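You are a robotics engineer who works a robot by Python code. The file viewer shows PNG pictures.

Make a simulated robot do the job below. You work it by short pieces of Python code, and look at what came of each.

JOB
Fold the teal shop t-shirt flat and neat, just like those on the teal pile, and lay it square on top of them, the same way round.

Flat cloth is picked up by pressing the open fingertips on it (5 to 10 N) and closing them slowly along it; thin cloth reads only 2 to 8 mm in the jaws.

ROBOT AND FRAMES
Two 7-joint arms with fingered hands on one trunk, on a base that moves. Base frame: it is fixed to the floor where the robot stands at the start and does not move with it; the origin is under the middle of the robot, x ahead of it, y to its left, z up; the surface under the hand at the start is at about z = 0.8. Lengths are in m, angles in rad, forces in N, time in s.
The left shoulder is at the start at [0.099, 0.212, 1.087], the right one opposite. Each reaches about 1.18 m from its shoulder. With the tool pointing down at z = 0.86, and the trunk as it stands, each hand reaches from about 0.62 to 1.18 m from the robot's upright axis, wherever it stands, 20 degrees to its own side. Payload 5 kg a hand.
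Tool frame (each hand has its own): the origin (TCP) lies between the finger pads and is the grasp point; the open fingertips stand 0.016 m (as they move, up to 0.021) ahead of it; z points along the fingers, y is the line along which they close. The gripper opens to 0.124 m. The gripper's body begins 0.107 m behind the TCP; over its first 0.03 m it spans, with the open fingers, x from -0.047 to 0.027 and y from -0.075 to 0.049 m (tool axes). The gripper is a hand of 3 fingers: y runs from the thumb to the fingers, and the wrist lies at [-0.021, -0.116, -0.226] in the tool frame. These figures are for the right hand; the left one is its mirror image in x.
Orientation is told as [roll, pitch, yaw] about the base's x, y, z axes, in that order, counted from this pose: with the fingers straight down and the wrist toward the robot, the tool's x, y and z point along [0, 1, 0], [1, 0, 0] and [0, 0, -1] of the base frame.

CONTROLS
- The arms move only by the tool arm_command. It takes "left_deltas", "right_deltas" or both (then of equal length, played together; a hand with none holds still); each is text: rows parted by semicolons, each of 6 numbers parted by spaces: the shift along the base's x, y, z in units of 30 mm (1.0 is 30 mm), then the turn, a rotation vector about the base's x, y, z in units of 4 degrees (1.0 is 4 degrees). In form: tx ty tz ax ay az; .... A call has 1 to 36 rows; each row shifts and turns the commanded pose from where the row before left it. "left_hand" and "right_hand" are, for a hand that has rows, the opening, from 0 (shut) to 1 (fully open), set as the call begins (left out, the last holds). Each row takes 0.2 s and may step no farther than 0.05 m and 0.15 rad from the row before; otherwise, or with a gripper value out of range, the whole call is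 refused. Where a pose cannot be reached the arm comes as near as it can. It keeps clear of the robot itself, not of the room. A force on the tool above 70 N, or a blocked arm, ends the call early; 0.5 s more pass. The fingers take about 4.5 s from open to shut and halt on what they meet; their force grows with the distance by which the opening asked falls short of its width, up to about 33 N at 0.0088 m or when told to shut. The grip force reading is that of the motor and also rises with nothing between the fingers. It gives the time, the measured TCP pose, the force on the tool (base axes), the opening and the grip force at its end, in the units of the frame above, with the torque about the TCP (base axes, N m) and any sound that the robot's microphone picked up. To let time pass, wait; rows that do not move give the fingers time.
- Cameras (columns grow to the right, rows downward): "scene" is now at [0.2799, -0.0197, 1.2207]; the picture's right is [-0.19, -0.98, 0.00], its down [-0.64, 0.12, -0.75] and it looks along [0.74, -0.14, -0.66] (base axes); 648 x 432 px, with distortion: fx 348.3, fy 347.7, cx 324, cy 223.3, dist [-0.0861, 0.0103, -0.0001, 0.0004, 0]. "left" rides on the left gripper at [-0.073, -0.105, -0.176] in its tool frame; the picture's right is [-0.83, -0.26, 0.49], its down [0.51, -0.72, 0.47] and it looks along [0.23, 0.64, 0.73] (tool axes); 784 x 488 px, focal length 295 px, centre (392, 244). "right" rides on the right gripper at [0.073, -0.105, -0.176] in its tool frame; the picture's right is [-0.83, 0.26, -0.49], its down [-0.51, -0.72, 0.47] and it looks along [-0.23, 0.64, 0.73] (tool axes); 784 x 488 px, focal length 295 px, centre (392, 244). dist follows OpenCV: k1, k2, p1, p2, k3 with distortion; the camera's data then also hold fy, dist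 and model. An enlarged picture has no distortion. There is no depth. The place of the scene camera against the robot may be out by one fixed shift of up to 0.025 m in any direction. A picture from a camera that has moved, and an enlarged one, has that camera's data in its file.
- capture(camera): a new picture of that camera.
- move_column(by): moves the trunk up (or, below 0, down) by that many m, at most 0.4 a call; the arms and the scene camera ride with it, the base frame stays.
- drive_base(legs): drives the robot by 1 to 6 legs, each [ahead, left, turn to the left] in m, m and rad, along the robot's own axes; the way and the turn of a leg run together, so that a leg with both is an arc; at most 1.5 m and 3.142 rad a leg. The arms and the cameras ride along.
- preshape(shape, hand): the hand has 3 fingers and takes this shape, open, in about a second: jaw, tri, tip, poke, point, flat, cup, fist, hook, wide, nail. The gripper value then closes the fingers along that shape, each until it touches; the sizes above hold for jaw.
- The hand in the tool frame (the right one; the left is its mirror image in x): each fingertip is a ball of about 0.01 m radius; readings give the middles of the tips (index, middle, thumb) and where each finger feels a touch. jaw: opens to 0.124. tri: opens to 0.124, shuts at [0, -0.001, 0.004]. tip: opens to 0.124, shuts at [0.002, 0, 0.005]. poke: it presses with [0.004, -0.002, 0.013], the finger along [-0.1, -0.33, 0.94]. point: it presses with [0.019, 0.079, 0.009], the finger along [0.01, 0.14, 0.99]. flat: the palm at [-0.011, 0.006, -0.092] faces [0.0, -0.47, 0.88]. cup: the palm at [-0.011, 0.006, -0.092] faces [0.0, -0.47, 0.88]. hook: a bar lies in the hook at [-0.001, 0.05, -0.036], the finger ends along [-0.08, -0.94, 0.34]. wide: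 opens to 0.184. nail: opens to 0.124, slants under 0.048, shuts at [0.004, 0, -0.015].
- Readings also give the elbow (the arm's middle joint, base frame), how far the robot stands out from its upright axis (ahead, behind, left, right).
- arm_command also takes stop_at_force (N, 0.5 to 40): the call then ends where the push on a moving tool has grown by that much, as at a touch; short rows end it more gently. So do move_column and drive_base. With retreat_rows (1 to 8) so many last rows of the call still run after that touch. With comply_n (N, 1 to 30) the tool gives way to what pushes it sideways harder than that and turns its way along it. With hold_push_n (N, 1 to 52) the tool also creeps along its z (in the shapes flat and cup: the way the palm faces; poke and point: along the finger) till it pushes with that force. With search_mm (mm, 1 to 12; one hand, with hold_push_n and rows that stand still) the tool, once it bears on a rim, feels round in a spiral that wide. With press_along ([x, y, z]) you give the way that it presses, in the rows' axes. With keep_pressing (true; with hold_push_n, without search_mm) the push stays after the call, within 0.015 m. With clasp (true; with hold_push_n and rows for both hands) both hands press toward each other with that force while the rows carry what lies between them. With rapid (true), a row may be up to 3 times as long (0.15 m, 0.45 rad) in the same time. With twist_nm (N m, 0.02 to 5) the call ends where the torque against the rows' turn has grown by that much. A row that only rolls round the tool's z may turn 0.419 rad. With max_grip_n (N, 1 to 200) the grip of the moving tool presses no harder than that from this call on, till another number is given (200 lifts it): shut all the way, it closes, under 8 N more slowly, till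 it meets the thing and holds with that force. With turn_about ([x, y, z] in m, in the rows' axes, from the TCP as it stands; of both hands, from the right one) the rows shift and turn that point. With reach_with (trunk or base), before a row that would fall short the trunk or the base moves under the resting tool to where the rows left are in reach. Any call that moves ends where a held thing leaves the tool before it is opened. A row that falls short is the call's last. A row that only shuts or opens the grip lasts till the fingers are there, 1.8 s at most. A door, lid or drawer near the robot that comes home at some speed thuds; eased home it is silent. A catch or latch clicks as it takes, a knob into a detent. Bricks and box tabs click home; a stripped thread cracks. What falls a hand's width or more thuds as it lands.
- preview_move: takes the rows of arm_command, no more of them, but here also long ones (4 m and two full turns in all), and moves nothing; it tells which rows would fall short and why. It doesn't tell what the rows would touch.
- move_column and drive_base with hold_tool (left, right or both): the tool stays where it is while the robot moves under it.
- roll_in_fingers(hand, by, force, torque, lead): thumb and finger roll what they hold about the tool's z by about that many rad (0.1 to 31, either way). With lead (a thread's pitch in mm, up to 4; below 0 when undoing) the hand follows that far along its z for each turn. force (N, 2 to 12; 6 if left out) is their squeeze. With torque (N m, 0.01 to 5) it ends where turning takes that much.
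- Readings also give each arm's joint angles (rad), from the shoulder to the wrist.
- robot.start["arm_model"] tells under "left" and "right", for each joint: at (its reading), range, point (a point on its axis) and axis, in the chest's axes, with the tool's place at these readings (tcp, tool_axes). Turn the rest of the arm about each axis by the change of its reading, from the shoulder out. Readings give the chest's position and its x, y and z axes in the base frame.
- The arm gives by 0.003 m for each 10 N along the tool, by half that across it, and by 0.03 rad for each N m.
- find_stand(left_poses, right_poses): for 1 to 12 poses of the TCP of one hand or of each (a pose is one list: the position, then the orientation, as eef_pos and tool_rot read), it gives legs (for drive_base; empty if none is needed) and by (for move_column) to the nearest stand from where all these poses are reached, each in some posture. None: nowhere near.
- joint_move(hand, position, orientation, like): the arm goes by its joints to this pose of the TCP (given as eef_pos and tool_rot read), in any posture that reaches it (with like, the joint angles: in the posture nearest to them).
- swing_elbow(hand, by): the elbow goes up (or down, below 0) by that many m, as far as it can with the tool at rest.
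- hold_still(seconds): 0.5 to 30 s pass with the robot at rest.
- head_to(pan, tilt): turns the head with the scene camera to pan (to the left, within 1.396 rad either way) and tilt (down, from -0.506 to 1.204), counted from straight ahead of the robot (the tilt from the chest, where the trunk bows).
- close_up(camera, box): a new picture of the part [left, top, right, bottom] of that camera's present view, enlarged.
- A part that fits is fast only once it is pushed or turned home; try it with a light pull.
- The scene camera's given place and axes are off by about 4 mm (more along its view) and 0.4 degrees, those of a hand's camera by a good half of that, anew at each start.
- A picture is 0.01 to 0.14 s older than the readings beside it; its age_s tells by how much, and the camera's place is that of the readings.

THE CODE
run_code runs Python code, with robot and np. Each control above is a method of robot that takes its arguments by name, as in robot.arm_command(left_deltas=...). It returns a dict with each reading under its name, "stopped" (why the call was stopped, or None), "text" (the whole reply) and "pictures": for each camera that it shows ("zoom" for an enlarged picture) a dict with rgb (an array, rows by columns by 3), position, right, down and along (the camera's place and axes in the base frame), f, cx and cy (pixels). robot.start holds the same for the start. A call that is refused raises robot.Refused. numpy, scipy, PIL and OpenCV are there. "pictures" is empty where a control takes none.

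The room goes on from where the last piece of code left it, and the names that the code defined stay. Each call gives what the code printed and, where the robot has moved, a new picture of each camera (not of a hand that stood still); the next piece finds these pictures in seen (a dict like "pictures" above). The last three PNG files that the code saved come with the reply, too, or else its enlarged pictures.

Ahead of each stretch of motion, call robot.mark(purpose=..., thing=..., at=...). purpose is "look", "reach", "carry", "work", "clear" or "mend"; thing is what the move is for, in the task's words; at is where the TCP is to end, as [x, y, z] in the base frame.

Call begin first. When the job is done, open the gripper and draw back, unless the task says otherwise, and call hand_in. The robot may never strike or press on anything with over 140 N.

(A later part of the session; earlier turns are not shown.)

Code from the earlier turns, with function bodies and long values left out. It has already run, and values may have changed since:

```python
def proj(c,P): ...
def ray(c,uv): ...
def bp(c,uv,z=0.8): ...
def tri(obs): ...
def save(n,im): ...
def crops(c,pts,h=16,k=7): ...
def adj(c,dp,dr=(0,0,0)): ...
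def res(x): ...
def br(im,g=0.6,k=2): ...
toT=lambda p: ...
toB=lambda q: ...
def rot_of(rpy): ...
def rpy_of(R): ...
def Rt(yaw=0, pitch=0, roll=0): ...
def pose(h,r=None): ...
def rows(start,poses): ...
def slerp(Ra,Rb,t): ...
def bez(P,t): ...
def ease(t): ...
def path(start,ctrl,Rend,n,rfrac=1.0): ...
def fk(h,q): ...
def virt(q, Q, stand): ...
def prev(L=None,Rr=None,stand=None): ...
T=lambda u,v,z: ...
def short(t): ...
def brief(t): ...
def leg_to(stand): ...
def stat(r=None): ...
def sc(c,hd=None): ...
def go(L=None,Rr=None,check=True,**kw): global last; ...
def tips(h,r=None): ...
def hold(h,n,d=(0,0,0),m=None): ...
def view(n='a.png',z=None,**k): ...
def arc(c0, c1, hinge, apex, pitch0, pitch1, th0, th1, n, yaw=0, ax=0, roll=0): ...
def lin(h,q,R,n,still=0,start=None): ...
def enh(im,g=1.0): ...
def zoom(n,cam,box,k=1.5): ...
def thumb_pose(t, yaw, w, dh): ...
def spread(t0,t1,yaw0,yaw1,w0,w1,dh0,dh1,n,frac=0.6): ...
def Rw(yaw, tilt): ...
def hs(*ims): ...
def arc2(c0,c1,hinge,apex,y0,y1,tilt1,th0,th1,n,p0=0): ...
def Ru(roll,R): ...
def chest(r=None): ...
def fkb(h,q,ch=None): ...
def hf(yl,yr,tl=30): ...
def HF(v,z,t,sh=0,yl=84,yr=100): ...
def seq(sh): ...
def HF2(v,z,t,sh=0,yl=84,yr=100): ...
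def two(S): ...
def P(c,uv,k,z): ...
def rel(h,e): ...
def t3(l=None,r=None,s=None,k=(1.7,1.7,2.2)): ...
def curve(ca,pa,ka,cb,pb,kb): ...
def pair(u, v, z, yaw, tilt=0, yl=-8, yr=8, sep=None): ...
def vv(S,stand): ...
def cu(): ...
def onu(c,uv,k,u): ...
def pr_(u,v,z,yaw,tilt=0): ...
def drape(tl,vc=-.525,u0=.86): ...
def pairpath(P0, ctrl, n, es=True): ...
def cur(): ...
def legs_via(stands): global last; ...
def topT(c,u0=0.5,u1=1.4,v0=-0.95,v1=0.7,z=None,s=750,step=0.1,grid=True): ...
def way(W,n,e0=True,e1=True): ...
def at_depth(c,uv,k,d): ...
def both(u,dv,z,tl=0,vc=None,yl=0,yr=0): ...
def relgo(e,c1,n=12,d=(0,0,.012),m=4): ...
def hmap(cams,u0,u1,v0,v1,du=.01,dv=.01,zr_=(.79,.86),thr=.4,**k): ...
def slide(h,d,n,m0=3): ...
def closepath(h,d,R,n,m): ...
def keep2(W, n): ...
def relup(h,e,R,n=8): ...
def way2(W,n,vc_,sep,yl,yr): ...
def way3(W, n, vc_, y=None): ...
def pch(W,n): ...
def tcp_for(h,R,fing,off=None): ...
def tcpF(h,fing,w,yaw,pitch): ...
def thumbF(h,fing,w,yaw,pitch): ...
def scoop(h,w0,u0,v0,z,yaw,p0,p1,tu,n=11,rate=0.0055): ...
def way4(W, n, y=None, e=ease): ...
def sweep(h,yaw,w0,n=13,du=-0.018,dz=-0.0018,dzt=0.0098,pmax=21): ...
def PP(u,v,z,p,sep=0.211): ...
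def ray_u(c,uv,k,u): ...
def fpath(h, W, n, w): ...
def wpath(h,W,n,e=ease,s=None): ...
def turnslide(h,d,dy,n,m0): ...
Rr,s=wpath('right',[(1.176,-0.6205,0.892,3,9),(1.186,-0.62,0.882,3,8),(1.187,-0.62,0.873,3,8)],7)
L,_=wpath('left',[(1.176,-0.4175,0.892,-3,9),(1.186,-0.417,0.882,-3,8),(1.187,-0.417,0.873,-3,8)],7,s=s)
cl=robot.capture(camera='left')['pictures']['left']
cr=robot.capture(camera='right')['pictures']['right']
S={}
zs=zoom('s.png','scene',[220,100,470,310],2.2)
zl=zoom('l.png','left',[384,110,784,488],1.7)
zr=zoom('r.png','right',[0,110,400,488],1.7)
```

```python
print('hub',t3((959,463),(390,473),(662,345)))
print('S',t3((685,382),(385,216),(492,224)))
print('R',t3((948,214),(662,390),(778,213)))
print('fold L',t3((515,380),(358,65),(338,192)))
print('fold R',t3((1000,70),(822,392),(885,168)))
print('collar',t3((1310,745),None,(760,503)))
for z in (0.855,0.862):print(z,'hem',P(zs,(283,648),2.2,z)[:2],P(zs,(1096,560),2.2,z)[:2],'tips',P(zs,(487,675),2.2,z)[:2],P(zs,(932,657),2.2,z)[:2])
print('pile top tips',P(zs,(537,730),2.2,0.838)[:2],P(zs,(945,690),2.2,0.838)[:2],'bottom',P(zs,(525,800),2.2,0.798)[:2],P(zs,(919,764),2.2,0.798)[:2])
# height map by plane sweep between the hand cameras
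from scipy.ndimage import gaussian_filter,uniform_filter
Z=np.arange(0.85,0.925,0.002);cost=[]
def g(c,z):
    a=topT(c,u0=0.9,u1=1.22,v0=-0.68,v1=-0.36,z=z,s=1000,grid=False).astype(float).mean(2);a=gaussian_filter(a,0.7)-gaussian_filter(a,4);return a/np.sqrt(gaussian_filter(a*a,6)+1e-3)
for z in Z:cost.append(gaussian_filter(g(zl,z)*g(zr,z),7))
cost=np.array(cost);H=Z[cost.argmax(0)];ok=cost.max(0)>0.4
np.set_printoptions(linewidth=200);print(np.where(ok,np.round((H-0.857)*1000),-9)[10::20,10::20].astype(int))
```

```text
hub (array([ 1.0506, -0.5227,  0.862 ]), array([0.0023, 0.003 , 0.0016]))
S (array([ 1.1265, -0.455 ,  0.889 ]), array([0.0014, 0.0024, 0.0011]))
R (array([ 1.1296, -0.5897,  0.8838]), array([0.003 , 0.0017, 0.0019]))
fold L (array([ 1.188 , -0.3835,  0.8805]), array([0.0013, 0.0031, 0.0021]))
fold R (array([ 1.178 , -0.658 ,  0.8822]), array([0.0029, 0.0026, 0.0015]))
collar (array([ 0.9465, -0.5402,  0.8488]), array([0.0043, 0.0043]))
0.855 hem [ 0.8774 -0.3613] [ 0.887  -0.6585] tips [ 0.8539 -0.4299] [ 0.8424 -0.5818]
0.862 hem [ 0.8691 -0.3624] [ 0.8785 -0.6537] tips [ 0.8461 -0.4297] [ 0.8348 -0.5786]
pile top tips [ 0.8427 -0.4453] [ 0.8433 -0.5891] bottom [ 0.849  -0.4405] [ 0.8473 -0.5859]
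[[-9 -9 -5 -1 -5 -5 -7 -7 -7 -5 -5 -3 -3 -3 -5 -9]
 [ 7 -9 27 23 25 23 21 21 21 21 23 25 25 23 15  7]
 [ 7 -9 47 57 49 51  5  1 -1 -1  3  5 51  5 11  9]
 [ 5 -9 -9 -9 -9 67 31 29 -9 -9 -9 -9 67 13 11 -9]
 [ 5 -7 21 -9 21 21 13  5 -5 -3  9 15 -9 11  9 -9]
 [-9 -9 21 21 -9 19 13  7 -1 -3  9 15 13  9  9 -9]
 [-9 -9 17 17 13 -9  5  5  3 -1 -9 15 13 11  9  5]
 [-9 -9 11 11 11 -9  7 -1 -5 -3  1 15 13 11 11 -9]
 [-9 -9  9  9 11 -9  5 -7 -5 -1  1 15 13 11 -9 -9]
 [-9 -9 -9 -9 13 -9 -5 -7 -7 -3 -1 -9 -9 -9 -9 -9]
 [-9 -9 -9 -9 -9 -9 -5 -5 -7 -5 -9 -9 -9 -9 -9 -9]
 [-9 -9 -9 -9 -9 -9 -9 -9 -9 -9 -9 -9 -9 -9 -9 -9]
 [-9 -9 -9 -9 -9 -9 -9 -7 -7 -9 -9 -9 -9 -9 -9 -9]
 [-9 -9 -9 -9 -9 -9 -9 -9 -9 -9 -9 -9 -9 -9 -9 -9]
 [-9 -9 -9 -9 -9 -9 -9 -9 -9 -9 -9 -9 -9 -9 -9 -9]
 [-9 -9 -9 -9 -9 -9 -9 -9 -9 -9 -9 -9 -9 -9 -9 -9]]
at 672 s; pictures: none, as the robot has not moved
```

```python
L=path(pose('left'),[T(1.0,-0.33,1.03),T(0.90,-0.25,1.03)],Rt(-4,-6),10)
Rr=path(pose('right'),[T(1.0,-0.69,1.03),T(0.90,-0.73,1.03)],Rt(4,-6),10)
robot.mark(purpose='clear',thing='folded teal t-shirt on the teal pile',at=list(map(float,L[-1][0])))
go(L,Rr,left_hand=0.75,right_hand=0.75)
zs=zoom('s.png','scene',[200,90,490,320],2.2)
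```

```text
t 674.2 stopped None
left [ 0.8993 -0.2499  1.0303] ypr [-4.3 -6.  -0.2] F [-0.9  0.1 -0.1] w 0.0938 g 0.1 q [2.108, 0.764, -1.098, 2.075, 1.058, -1.567, 0.981] elb [0.58 0.15 1.07]
right [ 0.9001 -0.729   1.031 ] ypr [ 4.1 -6.2 -0.1] F [ 0.  -0.4 -1. ] w 0.0972 g 0.0 q [-0.052, 1.756, 0.976, 2.168, 1.288, -1.211, 0.88] elb [ 0.46 -1.08  1.17]
base [ 0.1844 -0.4299] 7.5 chest [ 0.2672 -0.4193  1.0996]
at 674 s; pictures: scene, right, left, s.png
```

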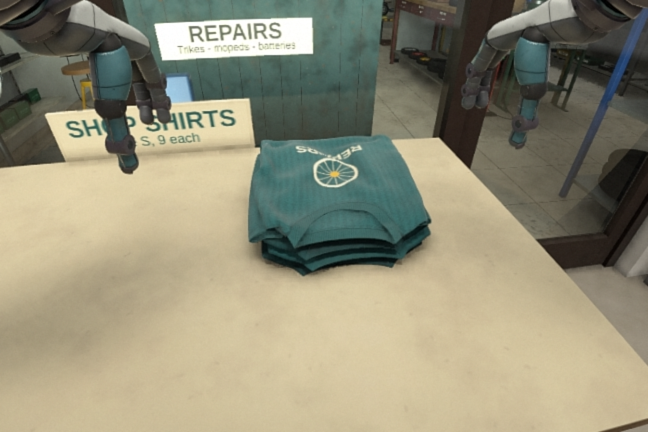

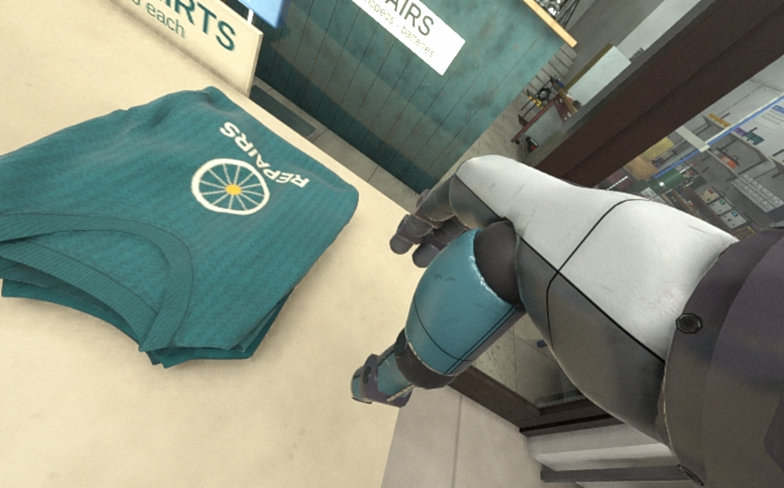

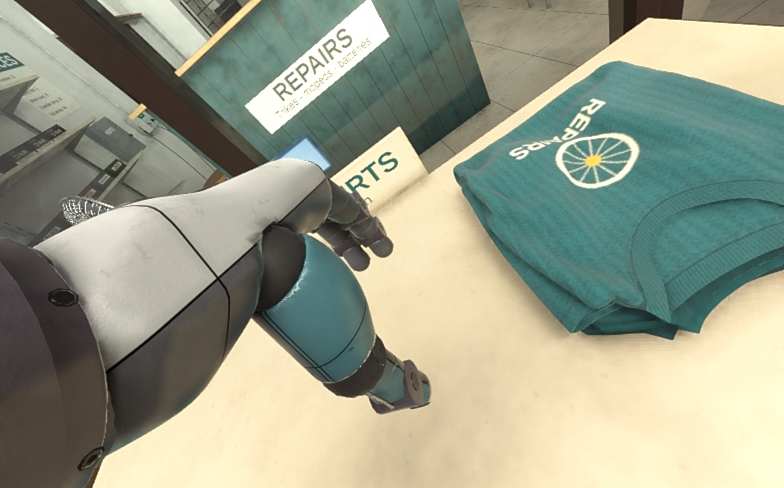

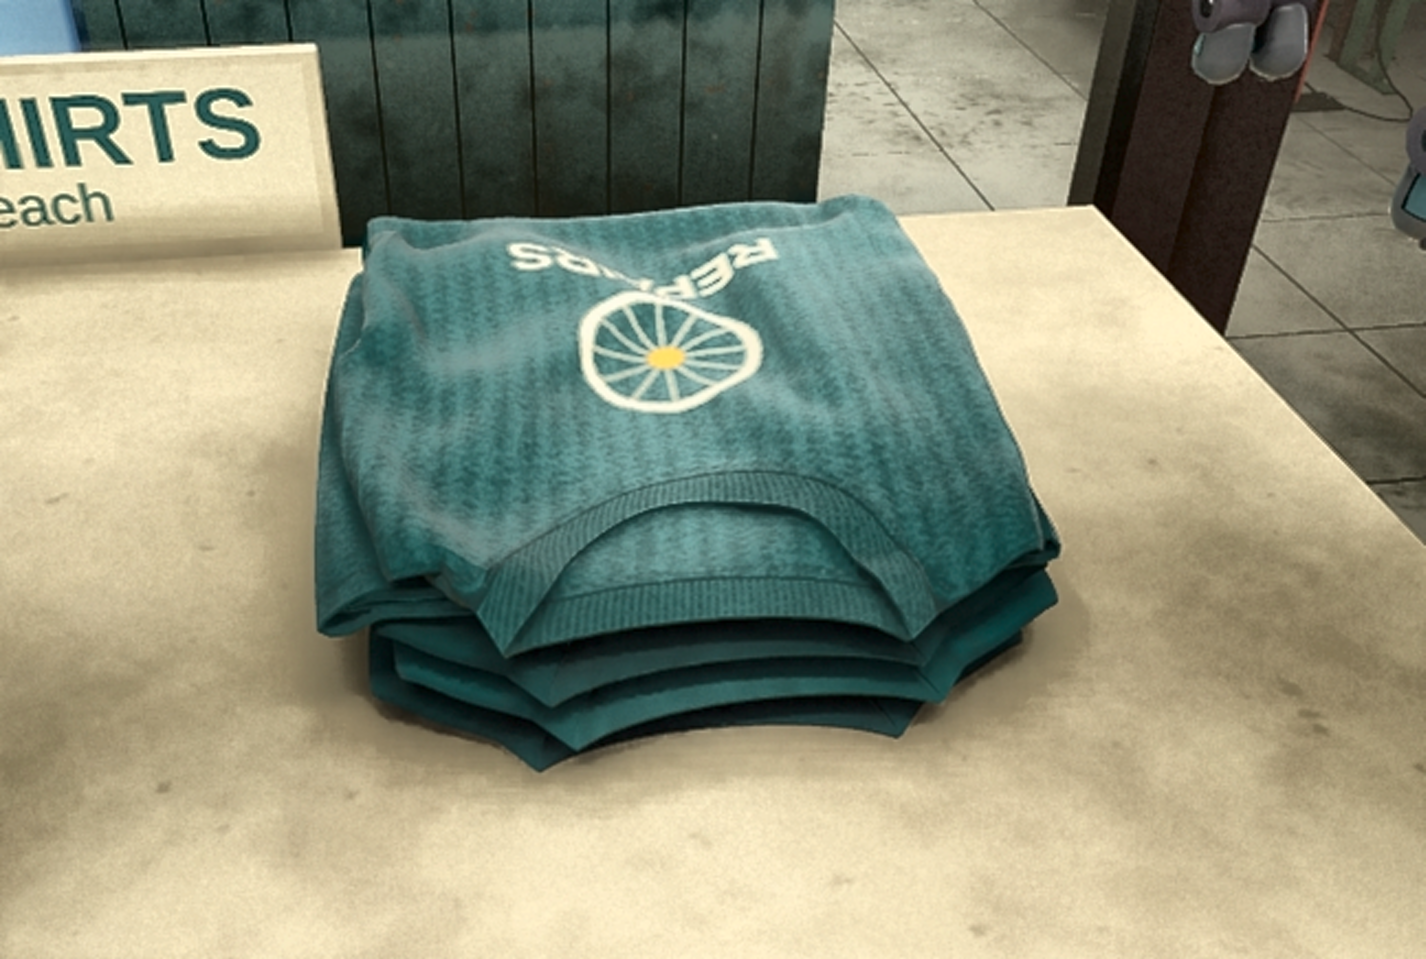

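Request:
hand_in()

```text
Handed in.
```

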